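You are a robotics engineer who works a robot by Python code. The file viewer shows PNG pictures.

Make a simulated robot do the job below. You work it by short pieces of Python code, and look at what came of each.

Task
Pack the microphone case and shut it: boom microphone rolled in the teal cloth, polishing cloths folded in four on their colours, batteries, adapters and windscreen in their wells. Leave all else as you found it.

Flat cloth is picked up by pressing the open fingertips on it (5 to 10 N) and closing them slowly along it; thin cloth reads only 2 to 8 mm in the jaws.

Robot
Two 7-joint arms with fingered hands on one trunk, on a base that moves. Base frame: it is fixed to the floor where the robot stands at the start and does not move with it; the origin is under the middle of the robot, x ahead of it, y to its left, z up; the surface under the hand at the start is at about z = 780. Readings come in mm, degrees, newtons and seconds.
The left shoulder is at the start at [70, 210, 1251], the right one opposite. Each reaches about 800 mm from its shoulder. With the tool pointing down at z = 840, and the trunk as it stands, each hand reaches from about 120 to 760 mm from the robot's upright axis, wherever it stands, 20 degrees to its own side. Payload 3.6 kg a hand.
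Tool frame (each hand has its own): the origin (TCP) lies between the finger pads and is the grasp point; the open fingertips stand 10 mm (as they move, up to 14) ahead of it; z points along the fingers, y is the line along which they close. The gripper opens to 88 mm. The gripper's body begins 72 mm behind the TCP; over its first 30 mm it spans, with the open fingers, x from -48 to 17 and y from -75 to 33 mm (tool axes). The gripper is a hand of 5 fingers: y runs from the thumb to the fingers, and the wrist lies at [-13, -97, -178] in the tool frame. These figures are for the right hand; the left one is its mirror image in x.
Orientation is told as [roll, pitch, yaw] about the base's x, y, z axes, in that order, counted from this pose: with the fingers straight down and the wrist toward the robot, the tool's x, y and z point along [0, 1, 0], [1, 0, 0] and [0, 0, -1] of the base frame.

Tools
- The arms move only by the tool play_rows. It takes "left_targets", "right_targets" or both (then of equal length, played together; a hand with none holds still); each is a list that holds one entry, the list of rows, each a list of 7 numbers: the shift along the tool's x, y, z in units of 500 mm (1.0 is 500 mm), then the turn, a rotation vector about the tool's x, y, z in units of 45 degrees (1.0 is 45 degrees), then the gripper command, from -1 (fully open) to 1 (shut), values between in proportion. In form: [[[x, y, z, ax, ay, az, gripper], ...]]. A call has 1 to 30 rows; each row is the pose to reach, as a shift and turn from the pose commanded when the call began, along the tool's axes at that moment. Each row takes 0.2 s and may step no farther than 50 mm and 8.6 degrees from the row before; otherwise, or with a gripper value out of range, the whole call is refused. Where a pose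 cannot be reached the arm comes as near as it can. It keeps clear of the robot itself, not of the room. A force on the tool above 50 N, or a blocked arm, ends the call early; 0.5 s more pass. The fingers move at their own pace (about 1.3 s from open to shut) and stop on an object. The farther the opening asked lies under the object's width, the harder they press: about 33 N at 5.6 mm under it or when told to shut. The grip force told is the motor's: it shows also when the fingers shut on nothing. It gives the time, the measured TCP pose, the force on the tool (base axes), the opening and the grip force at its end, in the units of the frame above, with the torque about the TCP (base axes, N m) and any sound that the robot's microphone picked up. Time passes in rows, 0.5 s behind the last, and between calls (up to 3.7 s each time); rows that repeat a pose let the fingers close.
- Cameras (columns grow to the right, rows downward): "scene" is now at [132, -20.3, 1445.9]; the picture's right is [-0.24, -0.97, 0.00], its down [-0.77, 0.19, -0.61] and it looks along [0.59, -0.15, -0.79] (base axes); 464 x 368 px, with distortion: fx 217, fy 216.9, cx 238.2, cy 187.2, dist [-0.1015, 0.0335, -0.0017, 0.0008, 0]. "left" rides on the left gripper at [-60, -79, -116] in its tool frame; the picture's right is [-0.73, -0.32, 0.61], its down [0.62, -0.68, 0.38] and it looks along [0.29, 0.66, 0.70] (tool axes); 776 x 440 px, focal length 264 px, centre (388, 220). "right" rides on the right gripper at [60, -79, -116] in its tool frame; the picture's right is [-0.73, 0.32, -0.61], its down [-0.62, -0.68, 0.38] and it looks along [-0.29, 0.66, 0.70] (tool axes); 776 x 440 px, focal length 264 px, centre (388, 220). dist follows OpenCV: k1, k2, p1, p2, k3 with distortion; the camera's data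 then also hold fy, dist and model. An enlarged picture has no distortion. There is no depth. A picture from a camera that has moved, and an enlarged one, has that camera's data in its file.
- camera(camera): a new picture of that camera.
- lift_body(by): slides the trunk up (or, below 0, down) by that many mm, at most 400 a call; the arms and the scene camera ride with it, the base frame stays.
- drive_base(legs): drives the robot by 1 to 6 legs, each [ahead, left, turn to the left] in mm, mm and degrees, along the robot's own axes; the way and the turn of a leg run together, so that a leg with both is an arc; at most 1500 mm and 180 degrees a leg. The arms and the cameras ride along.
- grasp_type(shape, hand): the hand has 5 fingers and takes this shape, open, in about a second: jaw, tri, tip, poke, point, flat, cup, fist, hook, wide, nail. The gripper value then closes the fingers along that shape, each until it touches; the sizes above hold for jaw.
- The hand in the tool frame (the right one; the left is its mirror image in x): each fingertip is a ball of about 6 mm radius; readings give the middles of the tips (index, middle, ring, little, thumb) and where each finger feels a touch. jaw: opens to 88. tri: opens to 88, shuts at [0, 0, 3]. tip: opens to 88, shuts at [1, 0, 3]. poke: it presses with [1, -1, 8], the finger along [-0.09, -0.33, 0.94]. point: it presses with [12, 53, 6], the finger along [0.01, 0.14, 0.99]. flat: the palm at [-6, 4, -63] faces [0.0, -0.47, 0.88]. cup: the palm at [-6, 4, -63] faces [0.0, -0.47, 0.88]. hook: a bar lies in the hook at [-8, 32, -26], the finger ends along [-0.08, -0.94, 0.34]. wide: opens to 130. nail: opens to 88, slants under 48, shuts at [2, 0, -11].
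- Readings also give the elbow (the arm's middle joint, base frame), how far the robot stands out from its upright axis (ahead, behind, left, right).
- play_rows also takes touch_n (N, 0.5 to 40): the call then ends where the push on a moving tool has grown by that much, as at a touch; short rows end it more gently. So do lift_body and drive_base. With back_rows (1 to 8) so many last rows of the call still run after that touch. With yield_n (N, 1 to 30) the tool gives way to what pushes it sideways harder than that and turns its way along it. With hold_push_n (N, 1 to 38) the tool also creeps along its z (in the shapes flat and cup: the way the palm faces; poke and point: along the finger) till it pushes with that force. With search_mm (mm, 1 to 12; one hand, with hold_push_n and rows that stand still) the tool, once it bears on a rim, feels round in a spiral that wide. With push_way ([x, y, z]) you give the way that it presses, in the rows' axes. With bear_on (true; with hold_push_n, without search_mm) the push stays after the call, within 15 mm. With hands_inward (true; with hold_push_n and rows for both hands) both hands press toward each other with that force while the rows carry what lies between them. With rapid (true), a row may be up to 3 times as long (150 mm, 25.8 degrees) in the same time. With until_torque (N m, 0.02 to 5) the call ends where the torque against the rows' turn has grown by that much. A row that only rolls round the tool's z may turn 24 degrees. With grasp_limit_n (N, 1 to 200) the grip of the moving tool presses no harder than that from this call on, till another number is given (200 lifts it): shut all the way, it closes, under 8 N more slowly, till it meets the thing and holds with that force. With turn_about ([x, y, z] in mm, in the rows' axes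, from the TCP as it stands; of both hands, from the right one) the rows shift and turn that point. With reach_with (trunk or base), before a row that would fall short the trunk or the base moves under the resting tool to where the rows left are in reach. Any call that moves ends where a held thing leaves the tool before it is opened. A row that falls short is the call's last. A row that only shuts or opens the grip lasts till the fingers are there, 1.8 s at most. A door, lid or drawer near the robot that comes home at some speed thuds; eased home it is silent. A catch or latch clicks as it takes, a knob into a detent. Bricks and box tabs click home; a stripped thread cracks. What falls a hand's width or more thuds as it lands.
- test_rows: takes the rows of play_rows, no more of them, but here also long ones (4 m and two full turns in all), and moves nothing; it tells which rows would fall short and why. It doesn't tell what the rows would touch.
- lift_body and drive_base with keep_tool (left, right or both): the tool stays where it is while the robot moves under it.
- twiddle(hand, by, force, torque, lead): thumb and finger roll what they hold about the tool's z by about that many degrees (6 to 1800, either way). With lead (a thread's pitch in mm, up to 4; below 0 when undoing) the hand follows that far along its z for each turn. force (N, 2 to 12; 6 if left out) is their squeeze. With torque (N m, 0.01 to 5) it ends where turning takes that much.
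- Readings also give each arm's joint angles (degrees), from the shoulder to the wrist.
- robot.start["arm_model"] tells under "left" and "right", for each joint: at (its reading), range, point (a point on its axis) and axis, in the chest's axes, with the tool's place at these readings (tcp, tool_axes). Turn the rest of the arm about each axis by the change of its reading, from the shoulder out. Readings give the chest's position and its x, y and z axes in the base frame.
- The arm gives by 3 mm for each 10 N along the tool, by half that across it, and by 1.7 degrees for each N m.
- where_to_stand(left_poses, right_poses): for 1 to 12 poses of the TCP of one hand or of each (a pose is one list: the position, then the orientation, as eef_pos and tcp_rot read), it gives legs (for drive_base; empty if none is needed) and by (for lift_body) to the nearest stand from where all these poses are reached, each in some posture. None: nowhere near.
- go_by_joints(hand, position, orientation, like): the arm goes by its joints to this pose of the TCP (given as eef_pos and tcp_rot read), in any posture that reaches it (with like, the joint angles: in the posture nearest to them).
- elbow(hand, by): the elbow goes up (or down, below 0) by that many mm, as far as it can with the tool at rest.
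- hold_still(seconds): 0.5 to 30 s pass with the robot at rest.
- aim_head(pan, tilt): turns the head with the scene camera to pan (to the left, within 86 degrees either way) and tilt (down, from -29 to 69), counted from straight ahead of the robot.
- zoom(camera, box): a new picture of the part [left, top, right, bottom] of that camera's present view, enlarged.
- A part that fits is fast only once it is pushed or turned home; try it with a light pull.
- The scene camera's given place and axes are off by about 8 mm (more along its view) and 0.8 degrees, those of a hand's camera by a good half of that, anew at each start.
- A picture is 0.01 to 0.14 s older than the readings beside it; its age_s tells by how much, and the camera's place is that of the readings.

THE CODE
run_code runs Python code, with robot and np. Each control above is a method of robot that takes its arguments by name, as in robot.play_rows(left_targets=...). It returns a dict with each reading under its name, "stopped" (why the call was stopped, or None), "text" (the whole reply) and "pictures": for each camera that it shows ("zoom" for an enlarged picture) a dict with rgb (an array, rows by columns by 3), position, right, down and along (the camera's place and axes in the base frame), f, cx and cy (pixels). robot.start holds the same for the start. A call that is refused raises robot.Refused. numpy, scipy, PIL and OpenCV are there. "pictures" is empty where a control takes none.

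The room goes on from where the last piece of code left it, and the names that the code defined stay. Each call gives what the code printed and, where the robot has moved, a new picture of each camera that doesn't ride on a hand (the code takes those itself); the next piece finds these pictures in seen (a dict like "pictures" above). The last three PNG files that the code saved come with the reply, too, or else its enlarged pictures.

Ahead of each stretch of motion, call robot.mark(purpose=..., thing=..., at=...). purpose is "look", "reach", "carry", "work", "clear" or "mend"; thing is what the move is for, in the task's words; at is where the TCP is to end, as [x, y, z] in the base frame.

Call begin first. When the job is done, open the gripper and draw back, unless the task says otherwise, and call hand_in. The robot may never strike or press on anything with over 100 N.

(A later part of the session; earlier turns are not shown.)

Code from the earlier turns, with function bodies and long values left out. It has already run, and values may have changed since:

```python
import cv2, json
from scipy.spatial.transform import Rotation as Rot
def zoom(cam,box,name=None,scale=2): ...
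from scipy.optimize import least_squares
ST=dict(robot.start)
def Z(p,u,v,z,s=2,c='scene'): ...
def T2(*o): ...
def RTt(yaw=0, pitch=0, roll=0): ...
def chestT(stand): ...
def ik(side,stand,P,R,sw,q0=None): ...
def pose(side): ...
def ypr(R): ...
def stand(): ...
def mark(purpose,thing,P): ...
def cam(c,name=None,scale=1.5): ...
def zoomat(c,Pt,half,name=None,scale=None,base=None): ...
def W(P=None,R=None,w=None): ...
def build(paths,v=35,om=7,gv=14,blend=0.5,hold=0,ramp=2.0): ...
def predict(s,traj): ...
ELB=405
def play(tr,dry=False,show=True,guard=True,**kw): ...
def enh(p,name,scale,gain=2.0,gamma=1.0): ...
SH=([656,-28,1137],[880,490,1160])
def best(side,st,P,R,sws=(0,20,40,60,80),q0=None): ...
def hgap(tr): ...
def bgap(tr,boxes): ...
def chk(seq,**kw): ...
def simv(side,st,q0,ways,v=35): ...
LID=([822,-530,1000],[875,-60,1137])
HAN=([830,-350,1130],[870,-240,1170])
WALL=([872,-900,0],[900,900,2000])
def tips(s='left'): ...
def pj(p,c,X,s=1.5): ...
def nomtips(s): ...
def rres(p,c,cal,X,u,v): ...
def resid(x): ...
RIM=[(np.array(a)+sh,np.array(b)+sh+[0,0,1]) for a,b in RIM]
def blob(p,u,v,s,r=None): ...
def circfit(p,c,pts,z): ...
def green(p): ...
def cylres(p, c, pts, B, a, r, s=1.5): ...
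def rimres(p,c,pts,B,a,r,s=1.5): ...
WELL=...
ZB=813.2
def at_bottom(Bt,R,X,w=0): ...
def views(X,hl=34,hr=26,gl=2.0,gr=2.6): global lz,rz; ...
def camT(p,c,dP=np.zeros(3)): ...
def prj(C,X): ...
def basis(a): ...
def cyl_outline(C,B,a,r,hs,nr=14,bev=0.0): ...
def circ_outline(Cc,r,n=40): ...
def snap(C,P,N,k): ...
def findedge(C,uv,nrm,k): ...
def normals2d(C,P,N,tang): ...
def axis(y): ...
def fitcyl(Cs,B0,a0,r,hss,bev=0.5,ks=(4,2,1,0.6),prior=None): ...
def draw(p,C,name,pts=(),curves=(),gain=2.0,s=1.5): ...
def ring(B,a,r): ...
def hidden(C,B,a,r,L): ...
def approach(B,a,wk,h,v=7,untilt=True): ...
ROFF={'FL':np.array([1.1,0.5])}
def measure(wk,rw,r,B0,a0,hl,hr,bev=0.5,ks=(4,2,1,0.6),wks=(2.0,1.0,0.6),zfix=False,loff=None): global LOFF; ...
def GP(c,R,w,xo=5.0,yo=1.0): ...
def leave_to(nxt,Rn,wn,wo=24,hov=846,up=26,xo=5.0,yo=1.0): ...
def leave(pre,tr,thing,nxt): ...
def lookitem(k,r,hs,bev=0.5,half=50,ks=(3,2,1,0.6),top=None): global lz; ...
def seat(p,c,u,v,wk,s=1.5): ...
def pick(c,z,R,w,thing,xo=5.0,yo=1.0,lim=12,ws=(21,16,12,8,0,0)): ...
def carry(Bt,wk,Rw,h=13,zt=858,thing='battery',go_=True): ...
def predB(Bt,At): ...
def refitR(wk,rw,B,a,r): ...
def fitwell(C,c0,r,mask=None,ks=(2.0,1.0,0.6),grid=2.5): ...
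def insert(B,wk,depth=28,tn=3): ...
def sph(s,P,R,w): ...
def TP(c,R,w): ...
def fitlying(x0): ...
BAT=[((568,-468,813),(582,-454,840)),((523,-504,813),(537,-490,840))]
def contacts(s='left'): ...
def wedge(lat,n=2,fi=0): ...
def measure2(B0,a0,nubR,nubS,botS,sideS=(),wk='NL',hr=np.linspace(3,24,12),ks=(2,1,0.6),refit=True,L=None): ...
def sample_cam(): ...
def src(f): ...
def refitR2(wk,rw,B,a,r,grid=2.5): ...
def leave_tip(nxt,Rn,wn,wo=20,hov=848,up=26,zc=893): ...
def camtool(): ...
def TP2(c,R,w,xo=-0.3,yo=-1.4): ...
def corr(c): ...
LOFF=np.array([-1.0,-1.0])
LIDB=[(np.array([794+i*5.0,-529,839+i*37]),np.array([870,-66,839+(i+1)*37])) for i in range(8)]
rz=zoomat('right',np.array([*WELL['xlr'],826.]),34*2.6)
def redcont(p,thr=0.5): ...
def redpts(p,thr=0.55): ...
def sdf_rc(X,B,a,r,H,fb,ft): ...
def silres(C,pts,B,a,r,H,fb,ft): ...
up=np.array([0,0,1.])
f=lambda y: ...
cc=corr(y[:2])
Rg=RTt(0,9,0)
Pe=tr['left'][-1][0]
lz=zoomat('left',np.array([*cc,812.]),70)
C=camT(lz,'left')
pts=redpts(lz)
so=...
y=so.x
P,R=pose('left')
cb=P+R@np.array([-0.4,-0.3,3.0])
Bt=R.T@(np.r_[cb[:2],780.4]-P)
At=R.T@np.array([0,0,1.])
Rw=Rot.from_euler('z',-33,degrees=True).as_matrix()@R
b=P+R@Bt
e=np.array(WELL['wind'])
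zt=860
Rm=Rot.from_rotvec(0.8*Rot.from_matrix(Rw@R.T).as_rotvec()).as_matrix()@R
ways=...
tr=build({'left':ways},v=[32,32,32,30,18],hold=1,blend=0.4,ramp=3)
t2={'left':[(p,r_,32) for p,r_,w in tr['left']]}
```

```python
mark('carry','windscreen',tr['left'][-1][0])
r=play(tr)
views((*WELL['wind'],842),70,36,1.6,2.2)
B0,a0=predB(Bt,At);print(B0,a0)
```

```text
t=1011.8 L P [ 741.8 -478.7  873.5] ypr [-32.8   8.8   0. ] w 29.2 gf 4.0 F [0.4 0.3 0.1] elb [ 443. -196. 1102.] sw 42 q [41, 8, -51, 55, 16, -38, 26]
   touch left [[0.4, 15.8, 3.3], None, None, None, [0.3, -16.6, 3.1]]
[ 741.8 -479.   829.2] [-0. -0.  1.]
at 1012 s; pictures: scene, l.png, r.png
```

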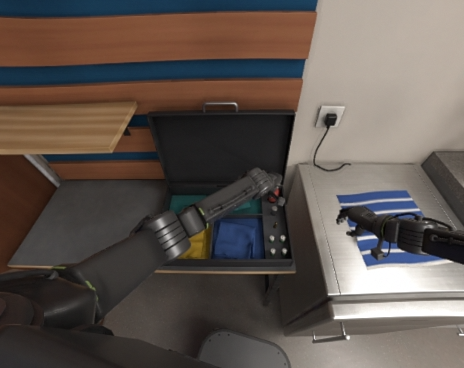

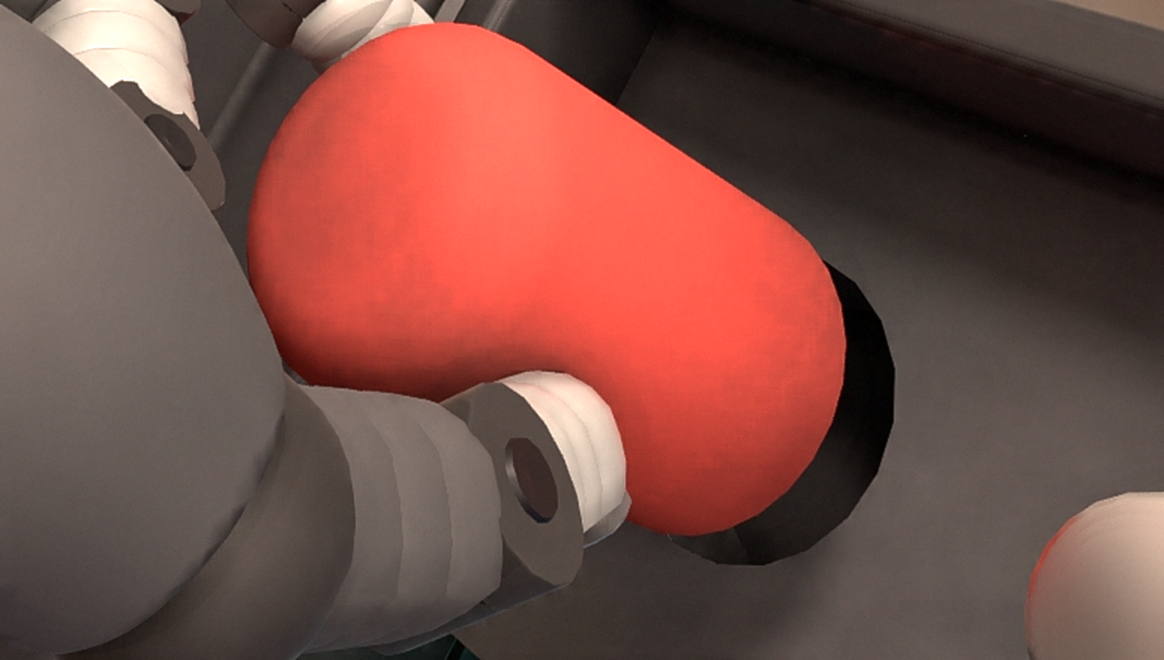

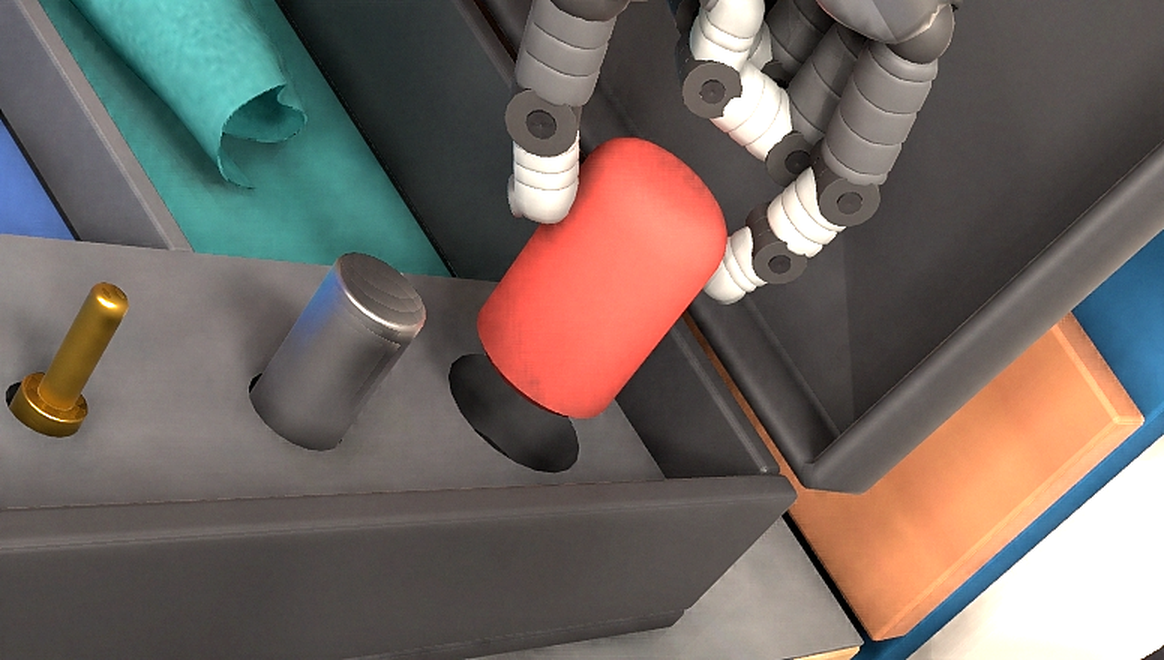

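```python
def measureW(B0,a0,zfix=False,gridR=4.0,gridL=3.0):
    global LOFF
    wk='wind';c0=np.array(WELL[wk]);rw=17.4
    refitR2(wk,rw,B0,a0,17.0,grid=gridR)
    Cs=[camT(lz,'left'),camT(rz,'right',-np.r_[ROFF[wk],0])];C=Cs[0];lo=np.array(LOFF)
    w,E,mm=fitwell(C,c0+lo,rw,hidden(C,B0+np.r_[lo,0]+a0*1.0,a0,17.0,50),grid=gridL);print('  L well off',(w[:2]-c0).round(2),'r',w[2].round(2),len(E),mm.round(2));LOFF=w[:2]-c0
    C['O']=C['O']-np.r_[LOFF,0]
    PT=[redpts(lz),redpts(rz)]
    PT=[p[silres(C_,p,B0,a0,17.15,55.2,2.9,8.8)>-7] for p,C_ in zip(PT,Cs)]
    f=lambda y:np.r_[np.concatenate([silres(C_,p,y[:3],axis(y[3:5]),y[5],55.2,2.9,8.8) for p,C_ in zip(PT,Cs)]),(y[2]-B0[2])*(2 if zfix else 0.01),(y[5]-17.15)*3]
    x=np.r_[B0,a0[:2]/a0[2],17.15]
    for fs in (1.5,0.5,0.15): so=least_squares(f,x,loss='cauchy',f_scale=fs,x_scale=[1,1,1,.02,.02,.5]);x=so.x
    a=axis(x[3:5]);print('  bottom off',(x[:3]-np.r_[c0,ZB]).round(2),'tilt',np.degrees(x[3:5]).round(1),'r',x[5].round(2),'res',np.median(abs(so.fun)).round(2))
    for p,C,nme,Q,Ew,g in zip((lz,rz),Cs,('l.png','r.png'),PT,(E,[]),(1.6,2.2)):
        draw(p,C,nme,[Ew],[(ring(x[:3]+3*a,a,x[5]),(255,255,0)),(ring(x[:3]+a*46.4,a,x[5]),(255,255,0)),(ring(np.r_[c0,ZB],np.array([0,0,1.]),rw),(0,255,255))],g)
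    return x[:3],a
LOFF=np.array([-1.5,-1.0])
B,a=measureW(B0+[3,0,0],a0)
```

```text
R refit [-2.3 -0.6] 42 0.01 r 17.45
  L well off [-1.  -1.9] r 17.4 30 0.04
  bottom off [-6.3 -1.1 17.8] tilt [-1.9  0.4] r 16.85 res 0.09
at 1012 s; pictures: l.png, r.png
```

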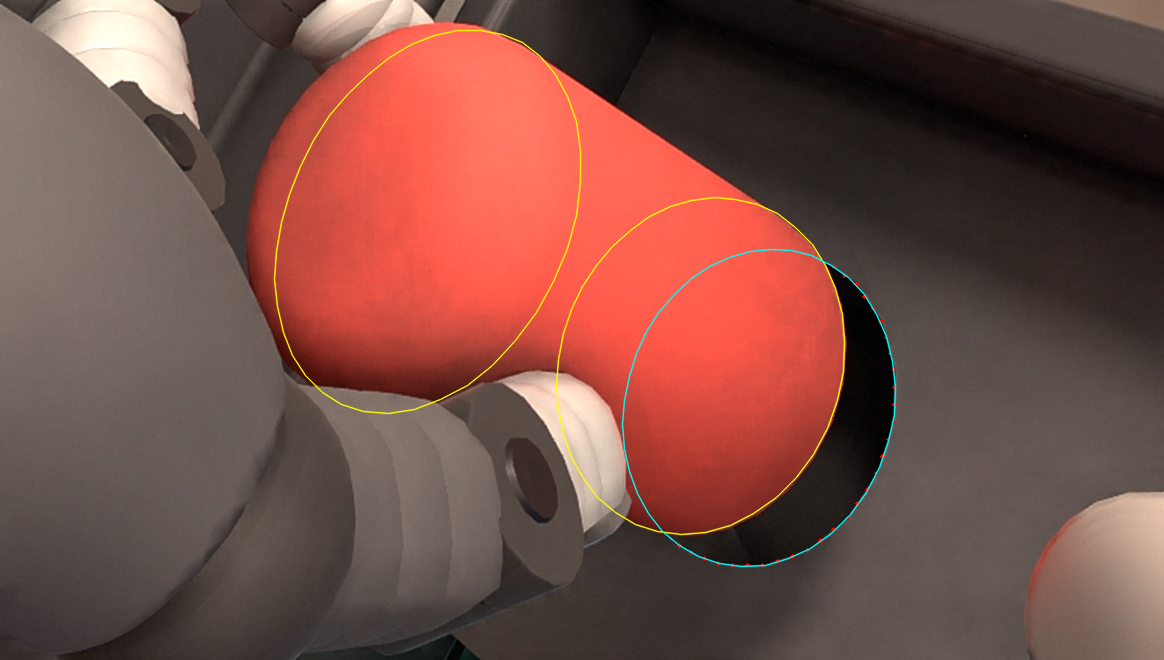

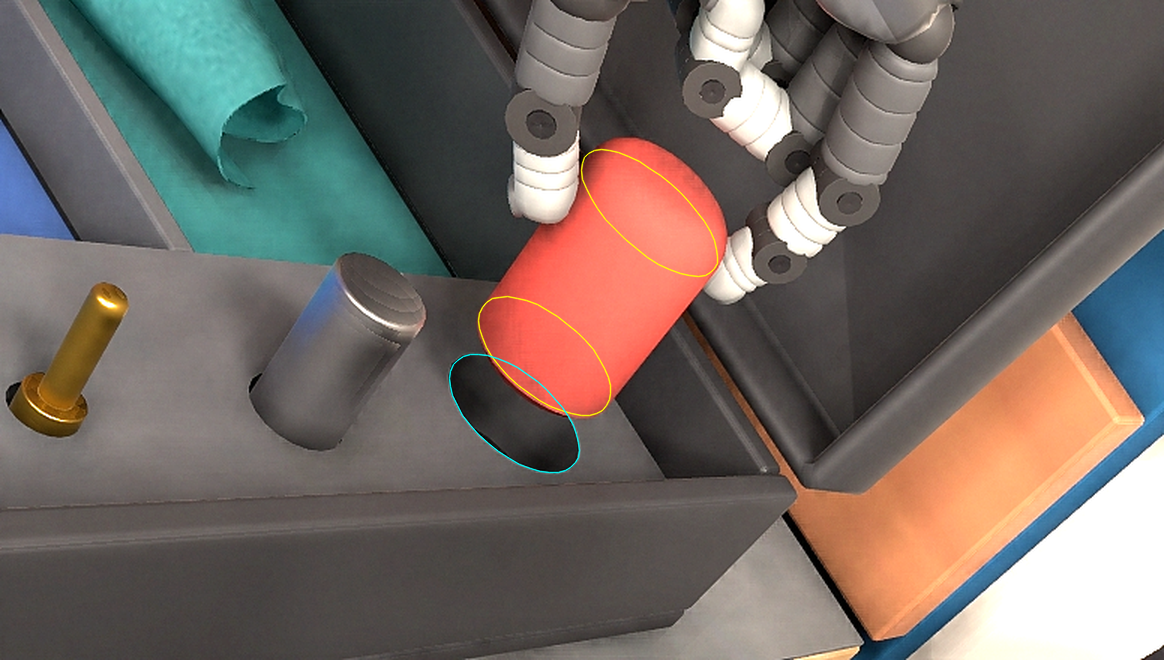

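```python
tr,X,a1=approach(B,a,'wind',3)
t2={'left':[(p,r_,33) for p,r_,w in tr['left']]};print(bgap(t2,RIM),bgap(t2,LIDB))
mark('carry','windscreen',tr['left'][-1][0])
play(tr,touch_n=3)
views((*WELL['wind'],835),70,36,1.6,2.2)
B,a=measureW(X,a1,gridR=1.5)
```

```text
{'left': (18.0, 4.0, 6.0, 0.0)} {'left': (4.3, 4.0, 1.0, 7.0)}
 t=1013.1 L P [ 751.  -478.   857.5] ypr [-33.    7.1  -0.5] w 29.2 gf 3.7 F [ 0.3  1.  -0.1] elb [ 449. -214. 1114.] sw 43 q [43, 5, -51, 46, 21, -34, 22]
   touch left [[-0.3, 16.2, 2.7], None, None, None, [0.5, -16.8, 3.6]]
  R refit [-0.1 -0.2] 28 0.02 r 17.47
  L well off [-0.1 -1. ] r 17.41 25 0.05
  bottom off [1.1 0.2 2.2] tilt [ 0.8 -0.2] r 17.1 res 0.09
at 1013 s; pictures: scene, l.png, r.png
```

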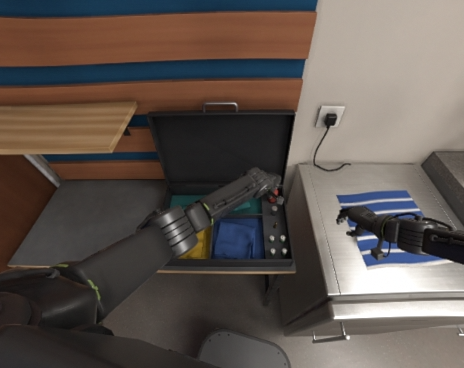

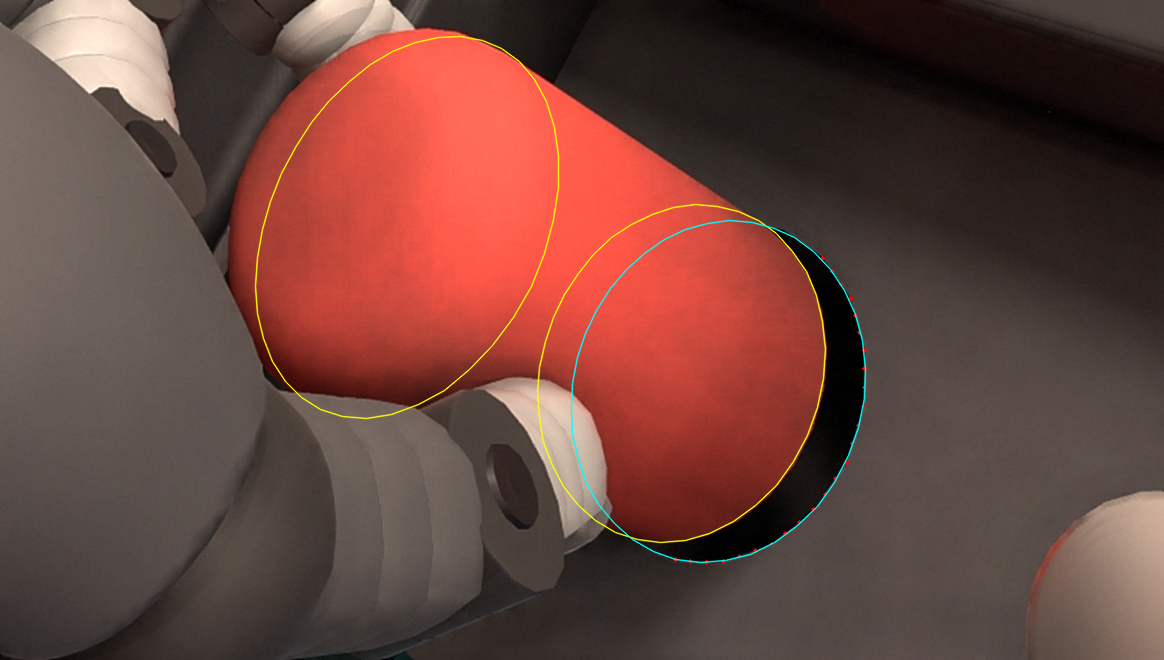

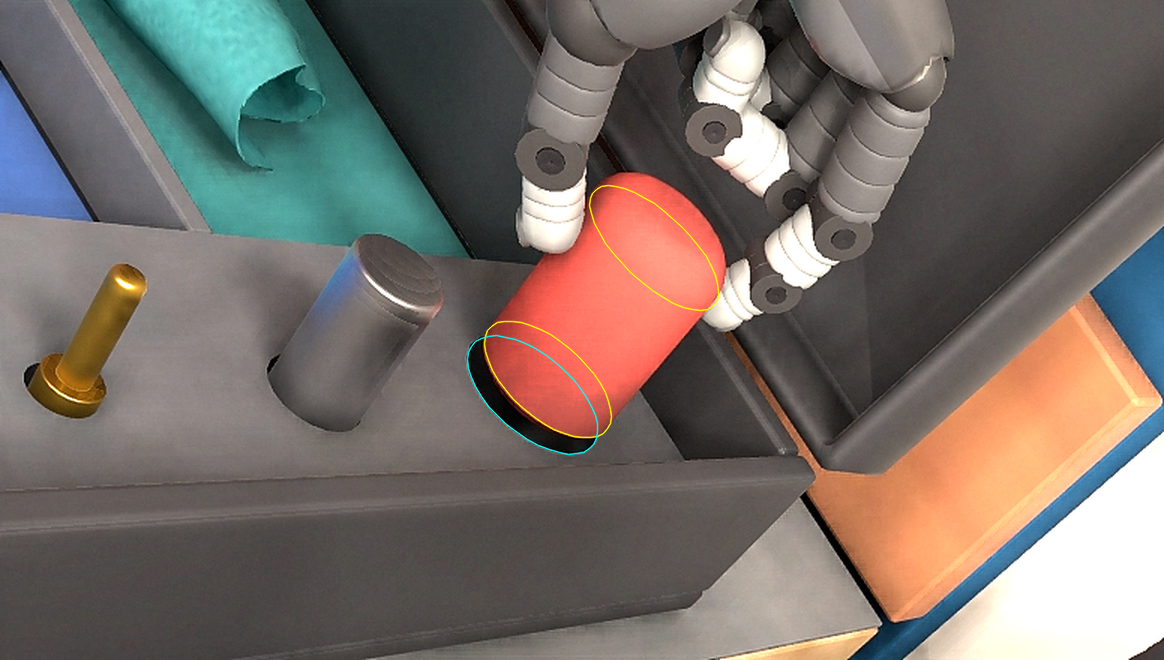

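```python
P,R=pose('left')
for d in (12,16,19,22):
    e=(P-[2,0,2.2+d],R,33);e2=(P-[2,0,2.2+d],R,39);print(d,bgap({'left':[e]},RIM),bgap({'left':[e2]},RIM),bgap({'left':[e]},LIDB),bgap({'left':[e2]},BAT))
THING='windscreen'
r=insert(B,'wind',18,2.5)
views((*WELL['wind'],830),70,36,1.6,2.2)
```

```text
12 {'left': (5.6, 0.0, 6.0, 1.0)} {'left': (4.8, 0.0, 6.0, 1.0)} {'left': (2.0, 0.0, 0.0, 7.0)} {'left': (19.0, 0.0, 5.0, 10.0)}
16 {'left': (2.4, 0.0, 6.0, 1.0)} {'left': (1.3, 0.0, 6.0, 1.0)} {'left': (0.4, 0.0, 0.0, 7.0)} {'left': (16.6, 0.0, 5.0, 10.0)}
19 {'left': (0.5, 0.0, 6.0, 1.0)} {'left': (-1.1, 0.0, 6.0, 1.0)} {'left': (-0.1, 0.0, 0.0, 7.0)} {'left': (15.1, 0.0, 5.0, 10.0)}
22 {'left': (-0.6, 0.0, 6.0, 1.0)} {'left': (-2.7, 0.0, 6.0, 1.0)} {'left': (-0.1, 0.0, 0.0, 7.0)} {'left': (13.8, 0.0, 5.0, 10.0)}
 t=1015.7 L P [ 749.3 -478.1  838.3] ypr [-33.    7.1  -0.4] w 28.8 gf 3.5 F [ 0.5 -0.2  0.1] elb [ 448. -227. 1116.] sw 42 q [44, 3, -52, 39, 22, -29, 21]
   touch left [[-0.6, 16.4, 3.5], None, None, None, [-1.1, -16.8, 2.7]]
depth 17.0
at 1016 s; pictures: scene, l.png, r.png
```

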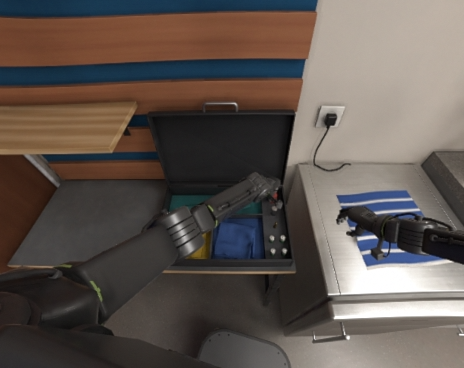

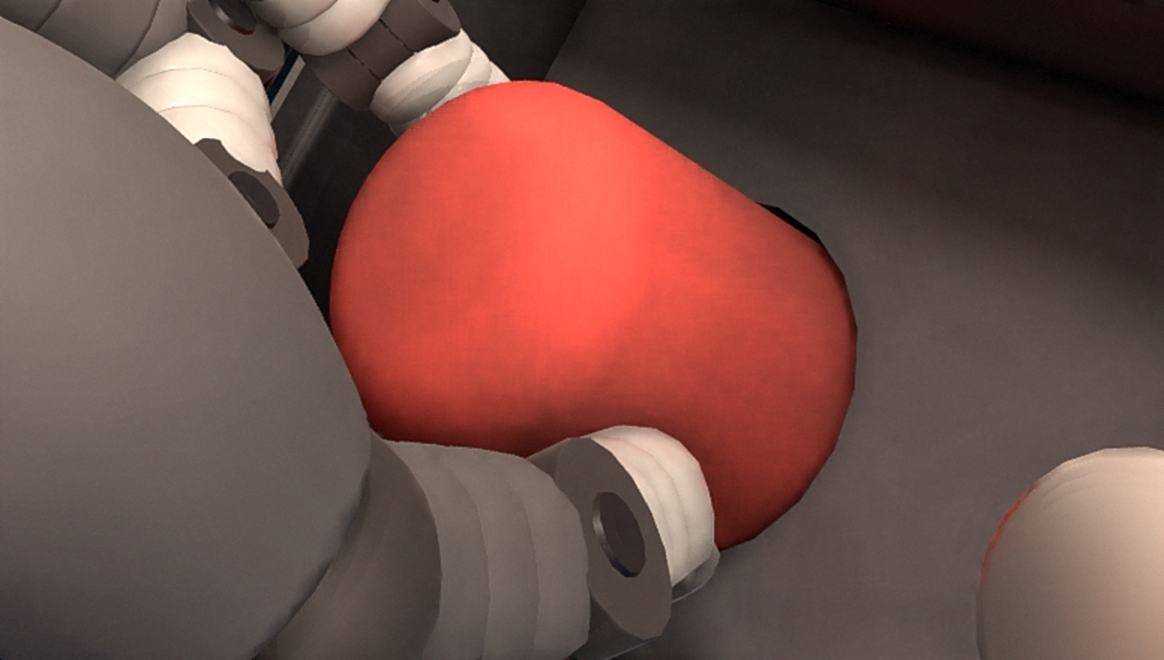

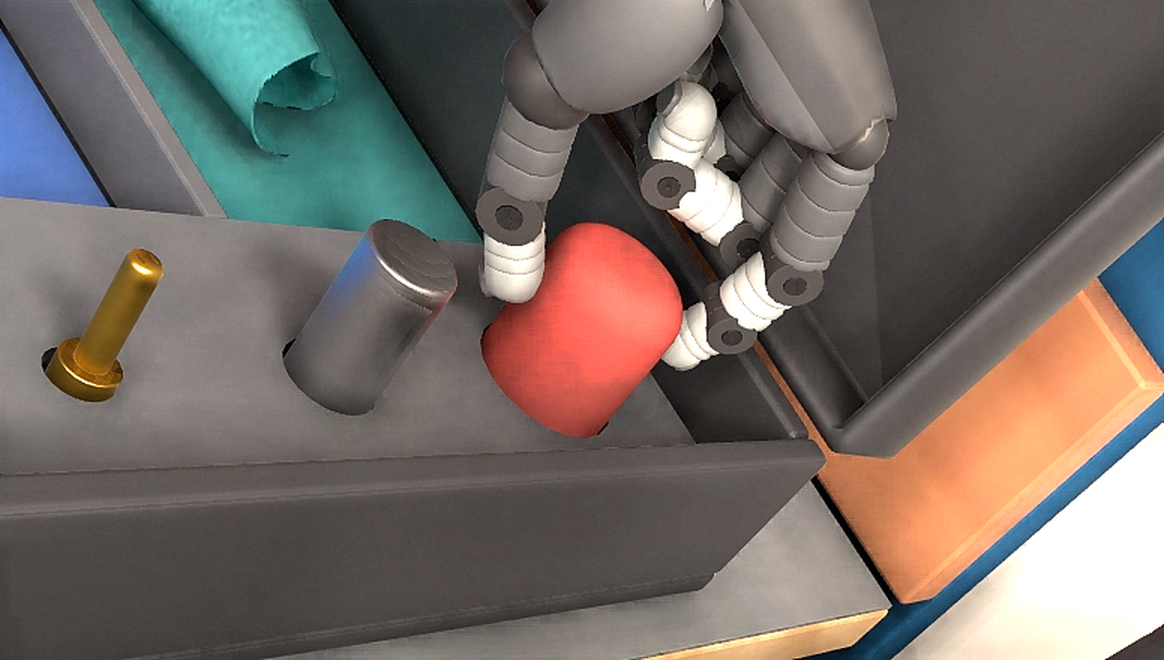

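```python
zs=zoomat('scene',np.array([850,-299,1150.]),110);enh(zs,'s.png',1.5,2.0)
z2=zoomat('scene',np.array([820,-299,1000.]),330);enh(z2,'s2.png',2.2,2.2)
pr_=cam('right');enh(pr_,'r.png',1.5,2.0)
print(LID,HAN,WALL,SH);print(ST.get('chest_pos'),[k for k in ST])
```

```text
Traceback (most recent call last):
  File "code516", line 3, in <module>
    z2=zoomat('scene',np.array([820,-299,1000.]),330);enh(z2,'s2.png',2.2,2.2)
  File "code12", line 10, in zoomat
    return zoom(c,[round(u-hw),round(v-hh),round(u+hw),round(v+hh)],name,scale or (2 if c=='scene' else 1.5))
  File "code4", line 3, in zoom
    p=robot.zoom(camera=cam,box=[int(b) for b in box])['pictures']['zoom']
      ~~~~~~~~~~^^^^^^^^^^^^^^^^^^^^^^^^^^^^^^^^^^^^^^
Refused: -196 is not a number from 0 to 464
at 1016 s; pictures: s.png
```

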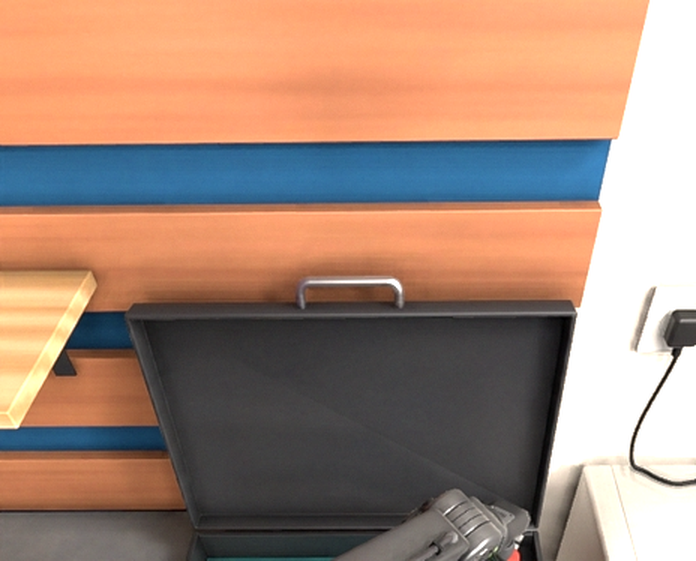

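```python
zs=zoom('scene',[182,80,260,142]);enh(zs,'s.png',2.4,1.8)
pr_=cam('right');enh(pr_,'r.png',1.5,2.0)
pl_=cam('left');enh(pl_,'l.png',1.5,2.0)
print(LID,HAN,WALL,SH);print([k for k in ST]);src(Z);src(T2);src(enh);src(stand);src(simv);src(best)
```

```text
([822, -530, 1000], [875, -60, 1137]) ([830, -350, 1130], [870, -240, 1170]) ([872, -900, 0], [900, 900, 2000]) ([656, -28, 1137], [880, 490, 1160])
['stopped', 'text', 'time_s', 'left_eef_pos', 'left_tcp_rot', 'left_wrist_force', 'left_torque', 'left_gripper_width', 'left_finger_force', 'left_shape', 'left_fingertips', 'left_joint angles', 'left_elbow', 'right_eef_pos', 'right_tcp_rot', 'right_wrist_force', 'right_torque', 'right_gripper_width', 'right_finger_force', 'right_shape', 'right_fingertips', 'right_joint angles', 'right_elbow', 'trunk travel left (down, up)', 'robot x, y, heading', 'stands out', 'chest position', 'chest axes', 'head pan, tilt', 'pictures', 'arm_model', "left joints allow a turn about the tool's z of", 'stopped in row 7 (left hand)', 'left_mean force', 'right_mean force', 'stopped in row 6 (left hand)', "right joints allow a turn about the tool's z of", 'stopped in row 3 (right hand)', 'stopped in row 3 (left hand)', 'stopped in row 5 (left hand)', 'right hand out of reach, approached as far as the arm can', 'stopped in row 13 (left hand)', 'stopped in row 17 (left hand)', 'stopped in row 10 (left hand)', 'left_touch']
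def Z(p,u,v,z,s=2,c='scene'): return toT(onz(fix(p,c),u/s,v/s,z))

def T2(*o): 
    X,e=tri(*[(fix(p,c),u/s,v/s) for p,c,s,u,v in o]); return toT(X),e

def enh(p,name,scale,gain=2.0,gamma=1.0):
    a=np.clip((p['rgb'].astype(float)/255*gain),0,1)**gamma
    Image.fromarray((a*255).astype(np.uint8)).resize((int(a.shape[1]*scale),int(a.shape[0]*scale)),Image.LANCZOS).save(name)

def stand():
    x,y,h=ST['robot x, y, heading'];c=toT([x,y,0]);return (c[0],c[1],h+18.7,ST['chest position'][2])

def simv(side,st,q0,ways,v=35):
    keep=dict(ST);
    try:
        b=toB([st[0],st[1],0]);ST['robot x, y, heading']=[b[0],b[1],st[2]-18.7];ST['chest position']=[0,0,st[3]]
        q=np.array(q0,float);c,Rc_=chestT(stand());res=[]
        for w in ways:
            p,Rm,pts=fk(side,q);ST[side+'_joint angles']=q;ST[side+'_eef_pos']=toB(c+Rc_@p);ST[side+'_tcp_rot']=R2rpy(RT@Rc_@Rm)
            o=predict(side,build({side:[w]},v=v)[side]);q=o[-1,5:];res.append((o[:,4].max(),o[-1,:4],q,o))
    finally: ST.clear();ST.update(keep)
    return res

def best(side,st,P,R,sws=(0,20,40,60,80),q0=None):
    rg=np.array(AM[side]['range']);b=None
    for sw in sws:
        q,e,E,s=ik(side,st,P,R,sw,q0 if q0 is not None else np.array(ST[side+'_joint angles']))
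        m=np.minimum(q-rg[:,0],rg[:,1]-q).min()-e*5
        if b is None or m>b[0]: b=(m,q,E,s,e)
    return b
at 1016 s; pictures: s.png, r.png, l.png
```

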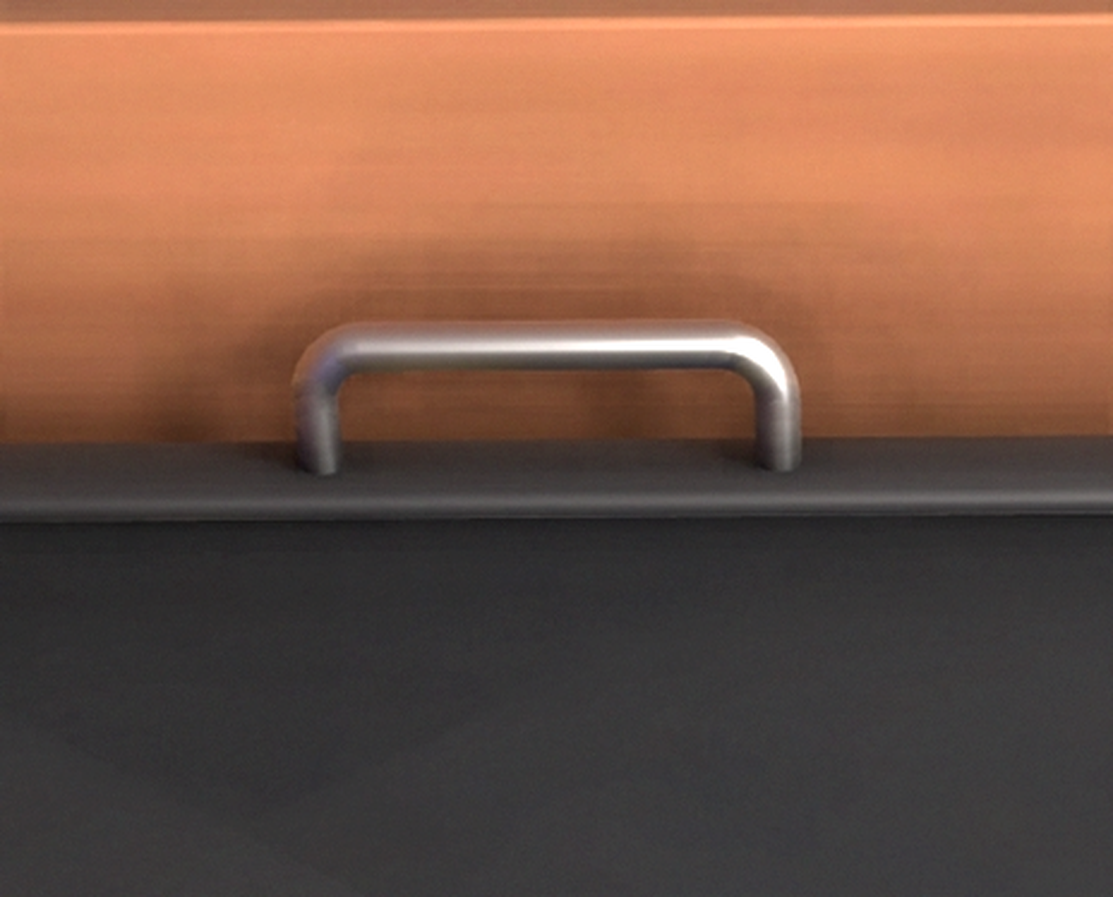

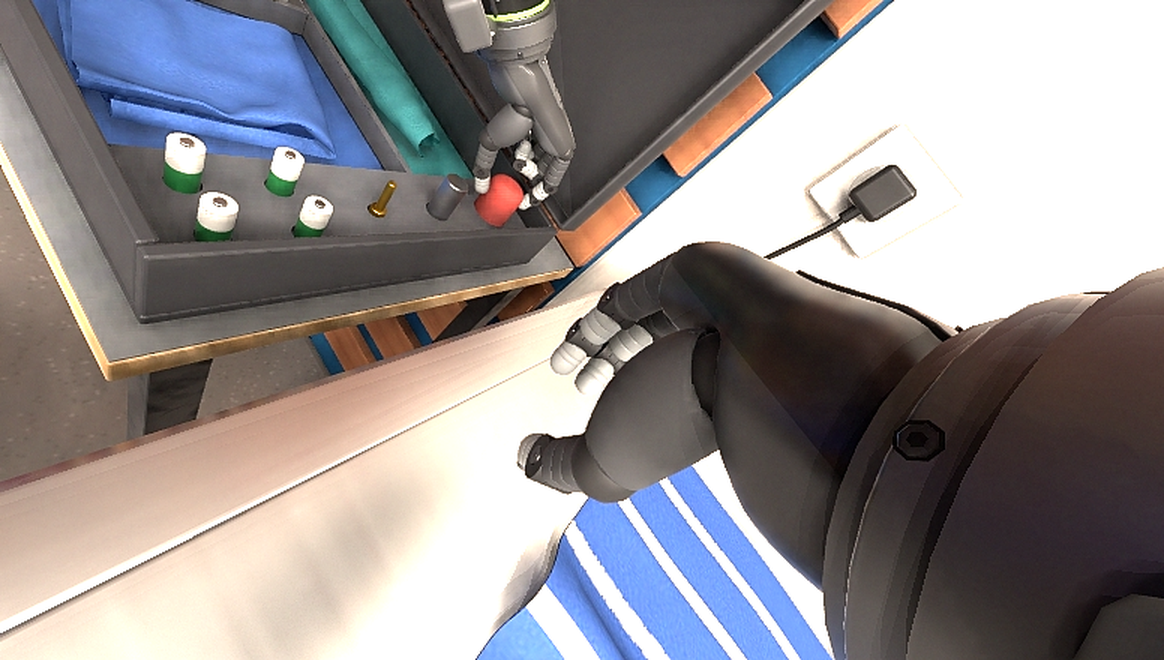

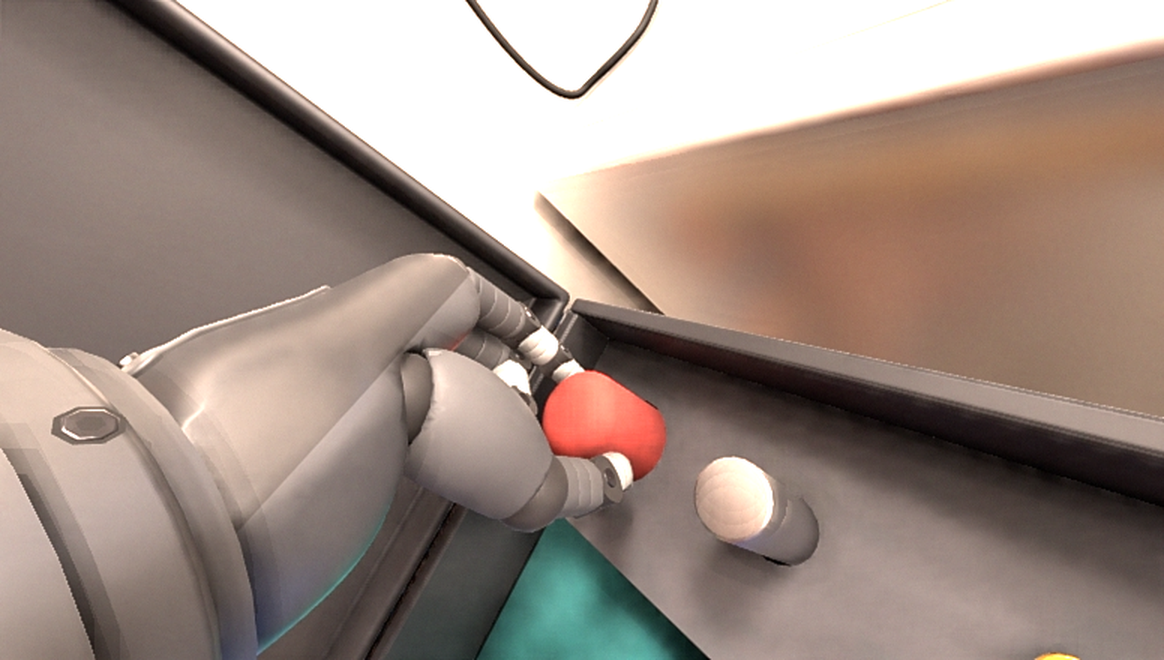

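```python
zl=zoom('scene',[140,98,180,130]);enh(zl,'a.png',2,2.2)
zr=zoom('scene',[272,98,312,130]);enh(zr,'b.png',2,2.2)
C=camT(zs,'scene');print(C['O'],zs['rgb'].shape)
def ray(p,u,v,s):
    C=camT(p,'scene');d=C['M'].T@np.array([(u/s-C['cx'])/C['f'],(v/s-C['cy'])/C['f'],1]);return C['O'],d/np.linalg.norm(d)
for nm,(u,v) in dict(rim=(550,517),back=(550,440),legL=(320,463),legR=(779,459),bar=(548,346),barTop=(548,321),barBot=(548,369)).items():
    O,d=ray(zs,u,v,2.4);print(nm,[(O+d*(n-O[0])/d[0]).round(1).tolist() for n in (834,848,856,864)])
```

```text
[ 262.3 -360.2 1505. ] (374, 464, 3)
rim [[834.0, -297.1, 1133.6], [848.0, -295.6, 1124.5], [856.0, -294.7, 1119.3], [864.0, -293.8, 1114.1]]
back [[834.0, -298.6, 1151.9], [848.0, -297.1, 1143.3], [856.0, -296.2, 1138.3], [864.0, -295.4, 1133.4]]
legL [[834.0, -249.3, 1147.0], [848.0, -246.6, 1138.3], [856.0, -245.0, 1133.2], [864.0, -243.5, 1128.2]]
legR [[834.0, -346.8, 1147.0], [848.0, -346.5, 1138.2], [856.0, -346.3, 1133.2], [864.0, -346.1, 1128.2]]
bar [[834.0, -299.9, 1173.3], [848.0, -298.4, 1165.1], [856.0, -297.6, 1160.5], [864.0, -296.7, 1155.8]]
barTop [[834.0, -300.3, 1178.7], [848.0, -298.9, 1170.8], [856.0, -298.0, 1166.2], [864.0, -297.2, 1161.6]]
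barBot [[834.0, -299.5, 1168.1], [848.0, -298.0, 1159.9], [856.0, -297.1, 1155.2], [864.0, -296.3, 1150.5]]
at 1016 s; pictures: a.png, b.png
```

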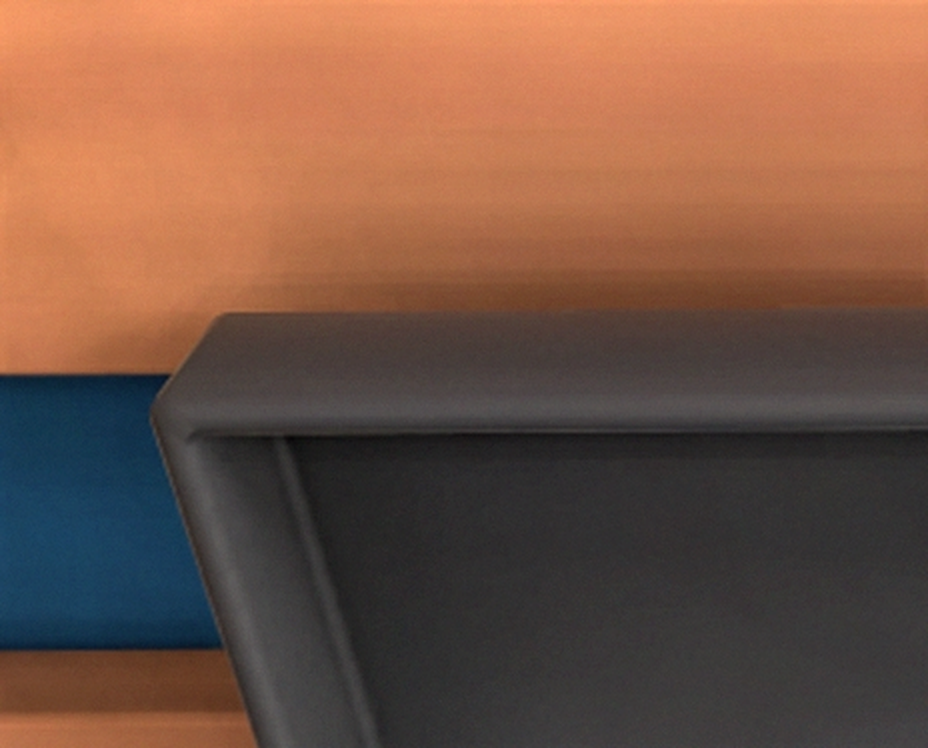

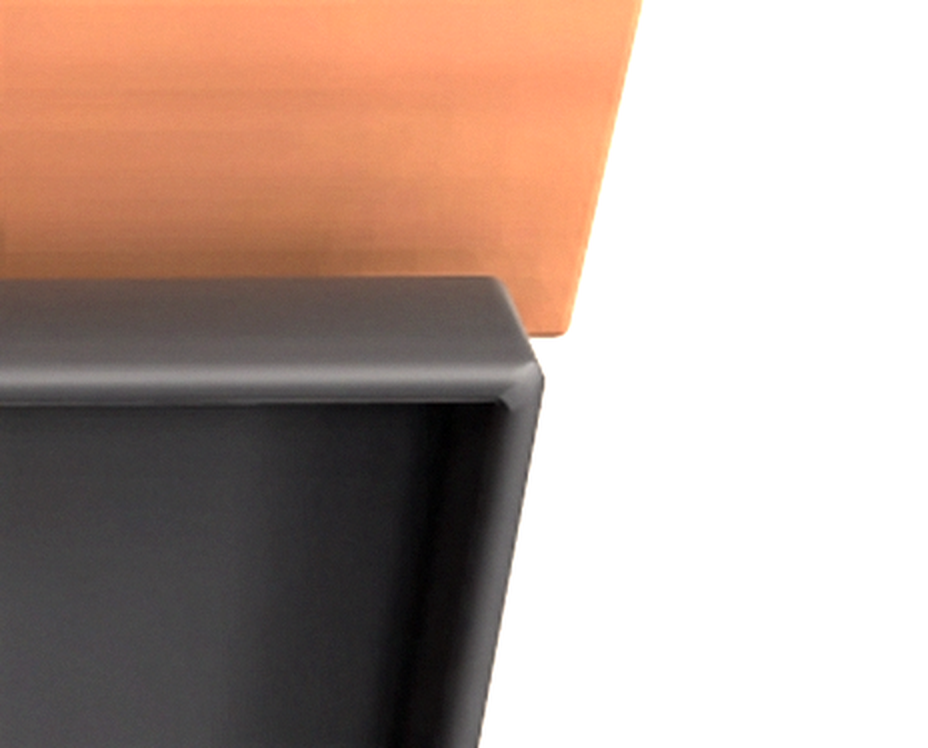

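```python
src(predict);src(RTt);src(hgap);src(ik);print(ST['stands out'],ST['trunk travel left (down, up)'],stand(),ELB)
```

```text
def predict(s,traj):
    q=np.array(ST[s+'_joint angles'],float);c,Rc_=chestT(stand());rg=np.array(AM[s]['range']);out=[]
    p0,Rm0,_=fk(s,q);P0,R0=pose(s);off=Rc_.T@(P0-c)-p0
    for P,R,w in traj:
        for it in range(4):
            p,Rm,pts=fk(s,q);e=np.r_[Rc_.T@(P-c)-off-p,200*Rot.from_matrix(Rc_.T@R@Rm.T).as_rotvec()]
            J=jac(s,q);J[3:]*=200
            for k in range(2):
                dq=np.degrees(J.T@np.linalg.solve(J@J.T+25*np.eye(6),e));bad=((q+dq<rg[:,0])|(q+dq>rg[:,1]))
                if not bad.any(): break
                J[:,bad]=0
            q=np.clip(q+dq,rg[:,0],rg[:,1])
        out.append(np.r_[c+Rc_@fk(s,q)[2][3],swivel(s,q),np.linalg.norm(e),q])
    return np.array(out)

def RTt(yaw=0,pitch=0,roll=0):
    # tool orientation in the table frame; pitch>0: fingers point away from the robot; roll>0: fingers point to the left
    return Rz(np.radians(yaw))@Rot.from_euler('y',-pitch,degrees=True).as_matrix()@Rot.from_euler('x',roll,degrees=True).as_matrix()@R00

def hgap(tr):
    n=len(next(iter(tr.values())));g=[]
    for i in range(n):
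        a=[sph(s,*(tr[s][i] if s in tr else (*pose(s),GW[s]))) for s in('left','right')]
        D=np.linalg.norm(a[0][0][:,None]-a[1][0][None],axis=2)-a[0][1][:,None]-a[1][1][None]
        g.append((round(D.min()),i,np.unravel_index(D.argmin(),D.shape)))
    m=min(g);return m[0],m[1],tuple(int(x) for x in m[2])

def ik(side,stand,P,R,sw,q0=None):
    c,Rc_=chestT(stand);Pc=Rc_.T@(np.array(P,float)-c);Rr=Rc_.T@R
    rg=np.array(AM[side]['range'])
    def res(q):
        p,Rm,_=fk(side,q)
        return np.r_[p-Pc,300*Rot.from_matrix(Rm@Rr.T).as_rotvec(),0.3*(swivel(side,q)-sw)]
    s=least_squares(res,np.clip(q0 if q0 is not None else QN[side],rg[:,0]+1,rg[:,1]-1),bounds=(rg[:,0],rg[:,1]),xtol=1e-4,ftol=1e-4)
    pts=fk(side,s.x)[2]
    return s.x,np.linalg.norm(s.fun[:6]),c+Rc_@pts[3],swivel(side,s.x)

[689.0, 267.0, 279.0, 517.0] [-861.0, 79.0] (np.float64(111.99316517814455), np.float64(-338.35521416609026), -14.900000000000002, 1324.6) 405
at 1016 s; pictures: none, as the robot has not moved
```

```python
HG=np.array([794.,838.]);BAR0=np.array([853.,1162.]);RB=np.linalg.norm(BAR0-HG);PH0=np.degrees(np.arctan2(*(BAR0-HG)[::-1]));PH1=PH0+98;LB=-297.
def barat(ph): return np.array([HG[0]+RB*np.cos(np.radians(ph)),LB,HG[1]+RB*np.sin(np.radians(ph))])
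def Rlid(al,tw=0):
    return RTt(0,90-al,0)@Rot.from_euler('y',tw,degrees=True).as_matrix()
def arcways(a0,a1,t0=0,t1=0,zb=-4,n=8,w=0):
    o=[]
    for s in np.linspace(0,1,n):
        R=Rlid(a0+(a1-a0)*s,t0+(t1-t0)*s);o.append(W(barat(PH0+(PH1-PH0)*s)-R@np.array([0,0,zb]),R,w))
    return o
print(RB,PH0,barat(PH1),Rlid(38,20).round(2))
q0=ST['left_joint angles'];st0=stand()
def trial(st,a0,a1,t0,t1):
    aw=arcways(a0,a1,t0,t1);d=np.array([st[0]-st0[0],st[1]-st0[1],st[3]-st0[3]])
    ways=[W(np.array([700,-440,930.])+d*0.5,RTt(-28,20,0),20),W(aw[0][0]-aw[0][1][:,2]*60,aw[0][1],20)]+aw
    res=simv('left',st,q0,ways);o=np.vstack([r[3] for r in res[2:]])
    c,Rc_=chestT(st);wr=aw[-1][0]+aw[-1][1]@np.array([13,-97,-178.])
    print(np.round(st).astype(int).tolist(),a0,a1,t0,t1,'err',o[:,4].max().round(1),'q0',res[2][2].round().astype(int).tolist(),'q1',o[-1,5:].round().astype(int).tolist(),'q6',o[:,10].min().round(),o[:,10].max().round(),'q4',o[:,8].min().round(),o[:,8].max().round(),'elb',o[-1,:4].round(),'wr',(Rc_.T@(wr-c)).round())
for a1,t1 in ((20,0),(35,0),(50,0),(35,25),(35,-25),(50,25),(50,-25)):
    trial(st0,38,a1,t1*0.4,t1)
for st in ((40,-320,-15,1325),(0,-310,-15,1325),(40,-320,-15,1225),(0,-330,-15,1225)):
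    for a1 in (15,35): trial(st,38,a1,0,0)
```

```text
329.3281038721111 79.67959248340553 [ 464.9 -297.   851.3] [[-0.3  0.6  0.7]
 [ 0.9  0.   0.3]
 [ 0.2  0.8 -0.6]]
[112, -338, -15, 1325] 38 20 0.0 0 err 0.0 q0 [35, 20, -27, 90, -32, -48, 57] q1 [-18, 10, -42, 70, -128, -80, 137] q6 -80.0 -48.0 q4 70.0 130.0 elb [ 171. -102. 1027.  -19.] wr [ 135.   92. -505.]
[112, -338, -15, 1325] 38 35 0.0 0 err 0.0 q0 [35, 20, -27, 90, -32, -48, 57] q1 [-18, 19, -51, 87, -104, -73, 120] q6 -73.0 -48.0 q4 87.0 133.0 elb [ 185.  -56. 1036.   -7.] wr [ 134.   92. -453.]
[112, -338, -15, 1325] 38 50 0.0 0 err 0.0 q0 [35, 20, -27, 90, -32, -48, 57] q1 [-20, 22, -49, 101, -85, -65, 105] q6 -71.0 -48.0 q4 90.0 136.0 elb [ 179.  -38. 1044.   -4.] wr [ 145.   95. -402.]
[112, -338, -15, 1325] 38 35 10.0 25 err 0.0 q0 [38, 18, -31, 87, -40, -57, 57] q1 [-20, 0, -38, 77, -114, -81, 105] q6 -81.0 -57.0 q4 77.0 126.0 elb [ 151. -150. 1028.  -30.] wr [ 161.   22. -459.]
[112, -338, -15, 1325] 38 35 -10.0 -25 err 0.0 q0 [33, 23, -23, 91, -22, -38, 55] q1 [-25, 23, -37, 88, -130, -53, 156] q6 -53.0 -14.0 q4 88.0 135.0 elb [ 162.  -28. 1052.    8.] wr [ 132.  166. -465.]
[112, -338, -15, 1325] 38 50 10.0 25 err 0.0 q0 [38, 18, -31, 87, -40, -57, 57] q1 [-17, 7, -46, 90, -90, -81, 87] q6 -81.0 -57.0 q4 87.0 129.0 elb [ 169. -115. 1026.  -16.] wr [ 171.   24. -411.]
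[112, -338, -15, 1325] 38 50 -10.0 -25 err 0.0 q0 [33, 23, -23, 91, -22, -38, 55] q1 [-32, 21, -29, 100, -115, -33, 145] q6 -53.0 -15.0 q4 91.0 138.0 elb [ 132.  -25. 1063.    5.] wr [ 140.  168. -419.]
[40, -320, -15, 1325] 38 15 0 0 err 0.0 q0 [47, 13, -26, 66, -37, -37, 62] q1 [-6, 5, -39, 56, -130, -81, 142] q6 -81.0 -37.0 q4 56.0 116.0 elb [ 156. -123. 1017.    1.] wr [ 213.   94. -522.]
[40, -320, -15, 1325] 38 35 0 0 err 0.0 q0 [47, 13, -26, 66, -37, -37, 62] q1 [-10, 16, -47, 82, -101, -66, 120] q6 -66.0 -37.0 q4 66.0 122.0 elb [ 149.  -65. 1025.   10.] wr [ 208.   93. -453.]
[0, -310, -15, 1325] 38 15 0 0 err 0.0 q0 [56, 8, -25, 46, -47, -28, 71] q1 [1, 4, -42, 50, -126, -80, 143] q6 -80.0 -28.0 q4 46.0 109.0 elb [ 151. -128. 1018.   11.] wr [ 254.   95. -522.]
[0, -310, -15, 1325] 38 35 0 0 err 0.0 q0 [56, 8, -25, 46, -47, -28, 71] q1 [-5, 13, -44, 78, -100, -62, 120] q6 -62.0 -28.0 q4 46.0 115.0 elb [ 130.  -74. 1021.   14.] wr [ 249.   94. -453.]
[40, -320, -15, 1225] 38 15 0 0 err 0.0 q0 [57, 17, -30, 72, -21, -47, 51] q1 [-5, 22, -55, 91, -109, -80, 117] q6 -80.0 -47.0 q4 72.0 131.0 elb [177. -40. 932.  21.] wr [ 213.   94. -422.]
[40, -320, -15, 1225] 38 35 0 0 err 0.0 q0 [57, 17, -30, 72, -21, -47, 51] q1 [-7, 27, -55, 108, -85, -73, 99] q6 -77.0 -47.0 q4 72.0 135.0 elb [176. -15. 941.  21.] wr [ 208.   93. -353.]
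[0, -330, -15, 1225] 38 15 0 0 err 0.0 q0 [63, 15, -29, 57, -23, -37, 52] q1 [-3, 22, -50, 88, -109, -75, 120] q6 -75.0 -37.0 q4 57.0 126.0 elb [148. -53. 932.  27.] wr [ 249.  114. -422.]
[0, -330, -15, 1225] 38 35 0 0 err 0.0 q0 [63, 15, -29, 57, -23, -37, 52] q1 [-6, 26, -47, 106, -83, -65, 100] q6 -71.0 -37.0 q4 57.0 130.0 elb [140. -30. 940.  25.] wr [ 244.  113. -353.]
at 1016 s; pictures: none, as the robot has not moved
```

```python
P,R=pose('left')
rows=[(P,R,32),(P+[-0.5,0,0.5],R,38),(P+[-1,0,2],R,39),(P+[-1,0,7],R,40),(P+[-1.5,0,16],R,40),(P+[-3,0,26],R,40),(P+[-6,1,33],R,40)]
mark('clear','windscreen',rows[-1][0])
play({'left':rows})
views((*WELL['wind'],830),70,36,1.6,2.2)
C=camT(rz,'right',-np.r_[ROFF['wind'],0]);pts=redpts(rz)
so=least_squares(lambda y:silres(C,pts[pts[:,1]<np.percentile(pts[:,1],60)],np.r_[WELL['wind'],y[0]],np.array([0,0,1.]),17.1,55.2,2.9,8.8),[793.],loss='cauchy',f_scale=0.5);print('bottom z',so.x,np.median(abs(so.fun)))
```

```text
t=1018.1 L P [ 743.4 -476.8  870.1] ypr [-33.    7.1  -0.4] w 39.4 gf 0.1 F [-0.  -0.2 -0.1] elb [ 452. -198. 1111.] sw 45 q [43, 8, -53, 53, 20, -38, 26]
bottom z [874.4] 61.94651972242794
at 1018 s; pictures: scene, l.png, r.png
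```

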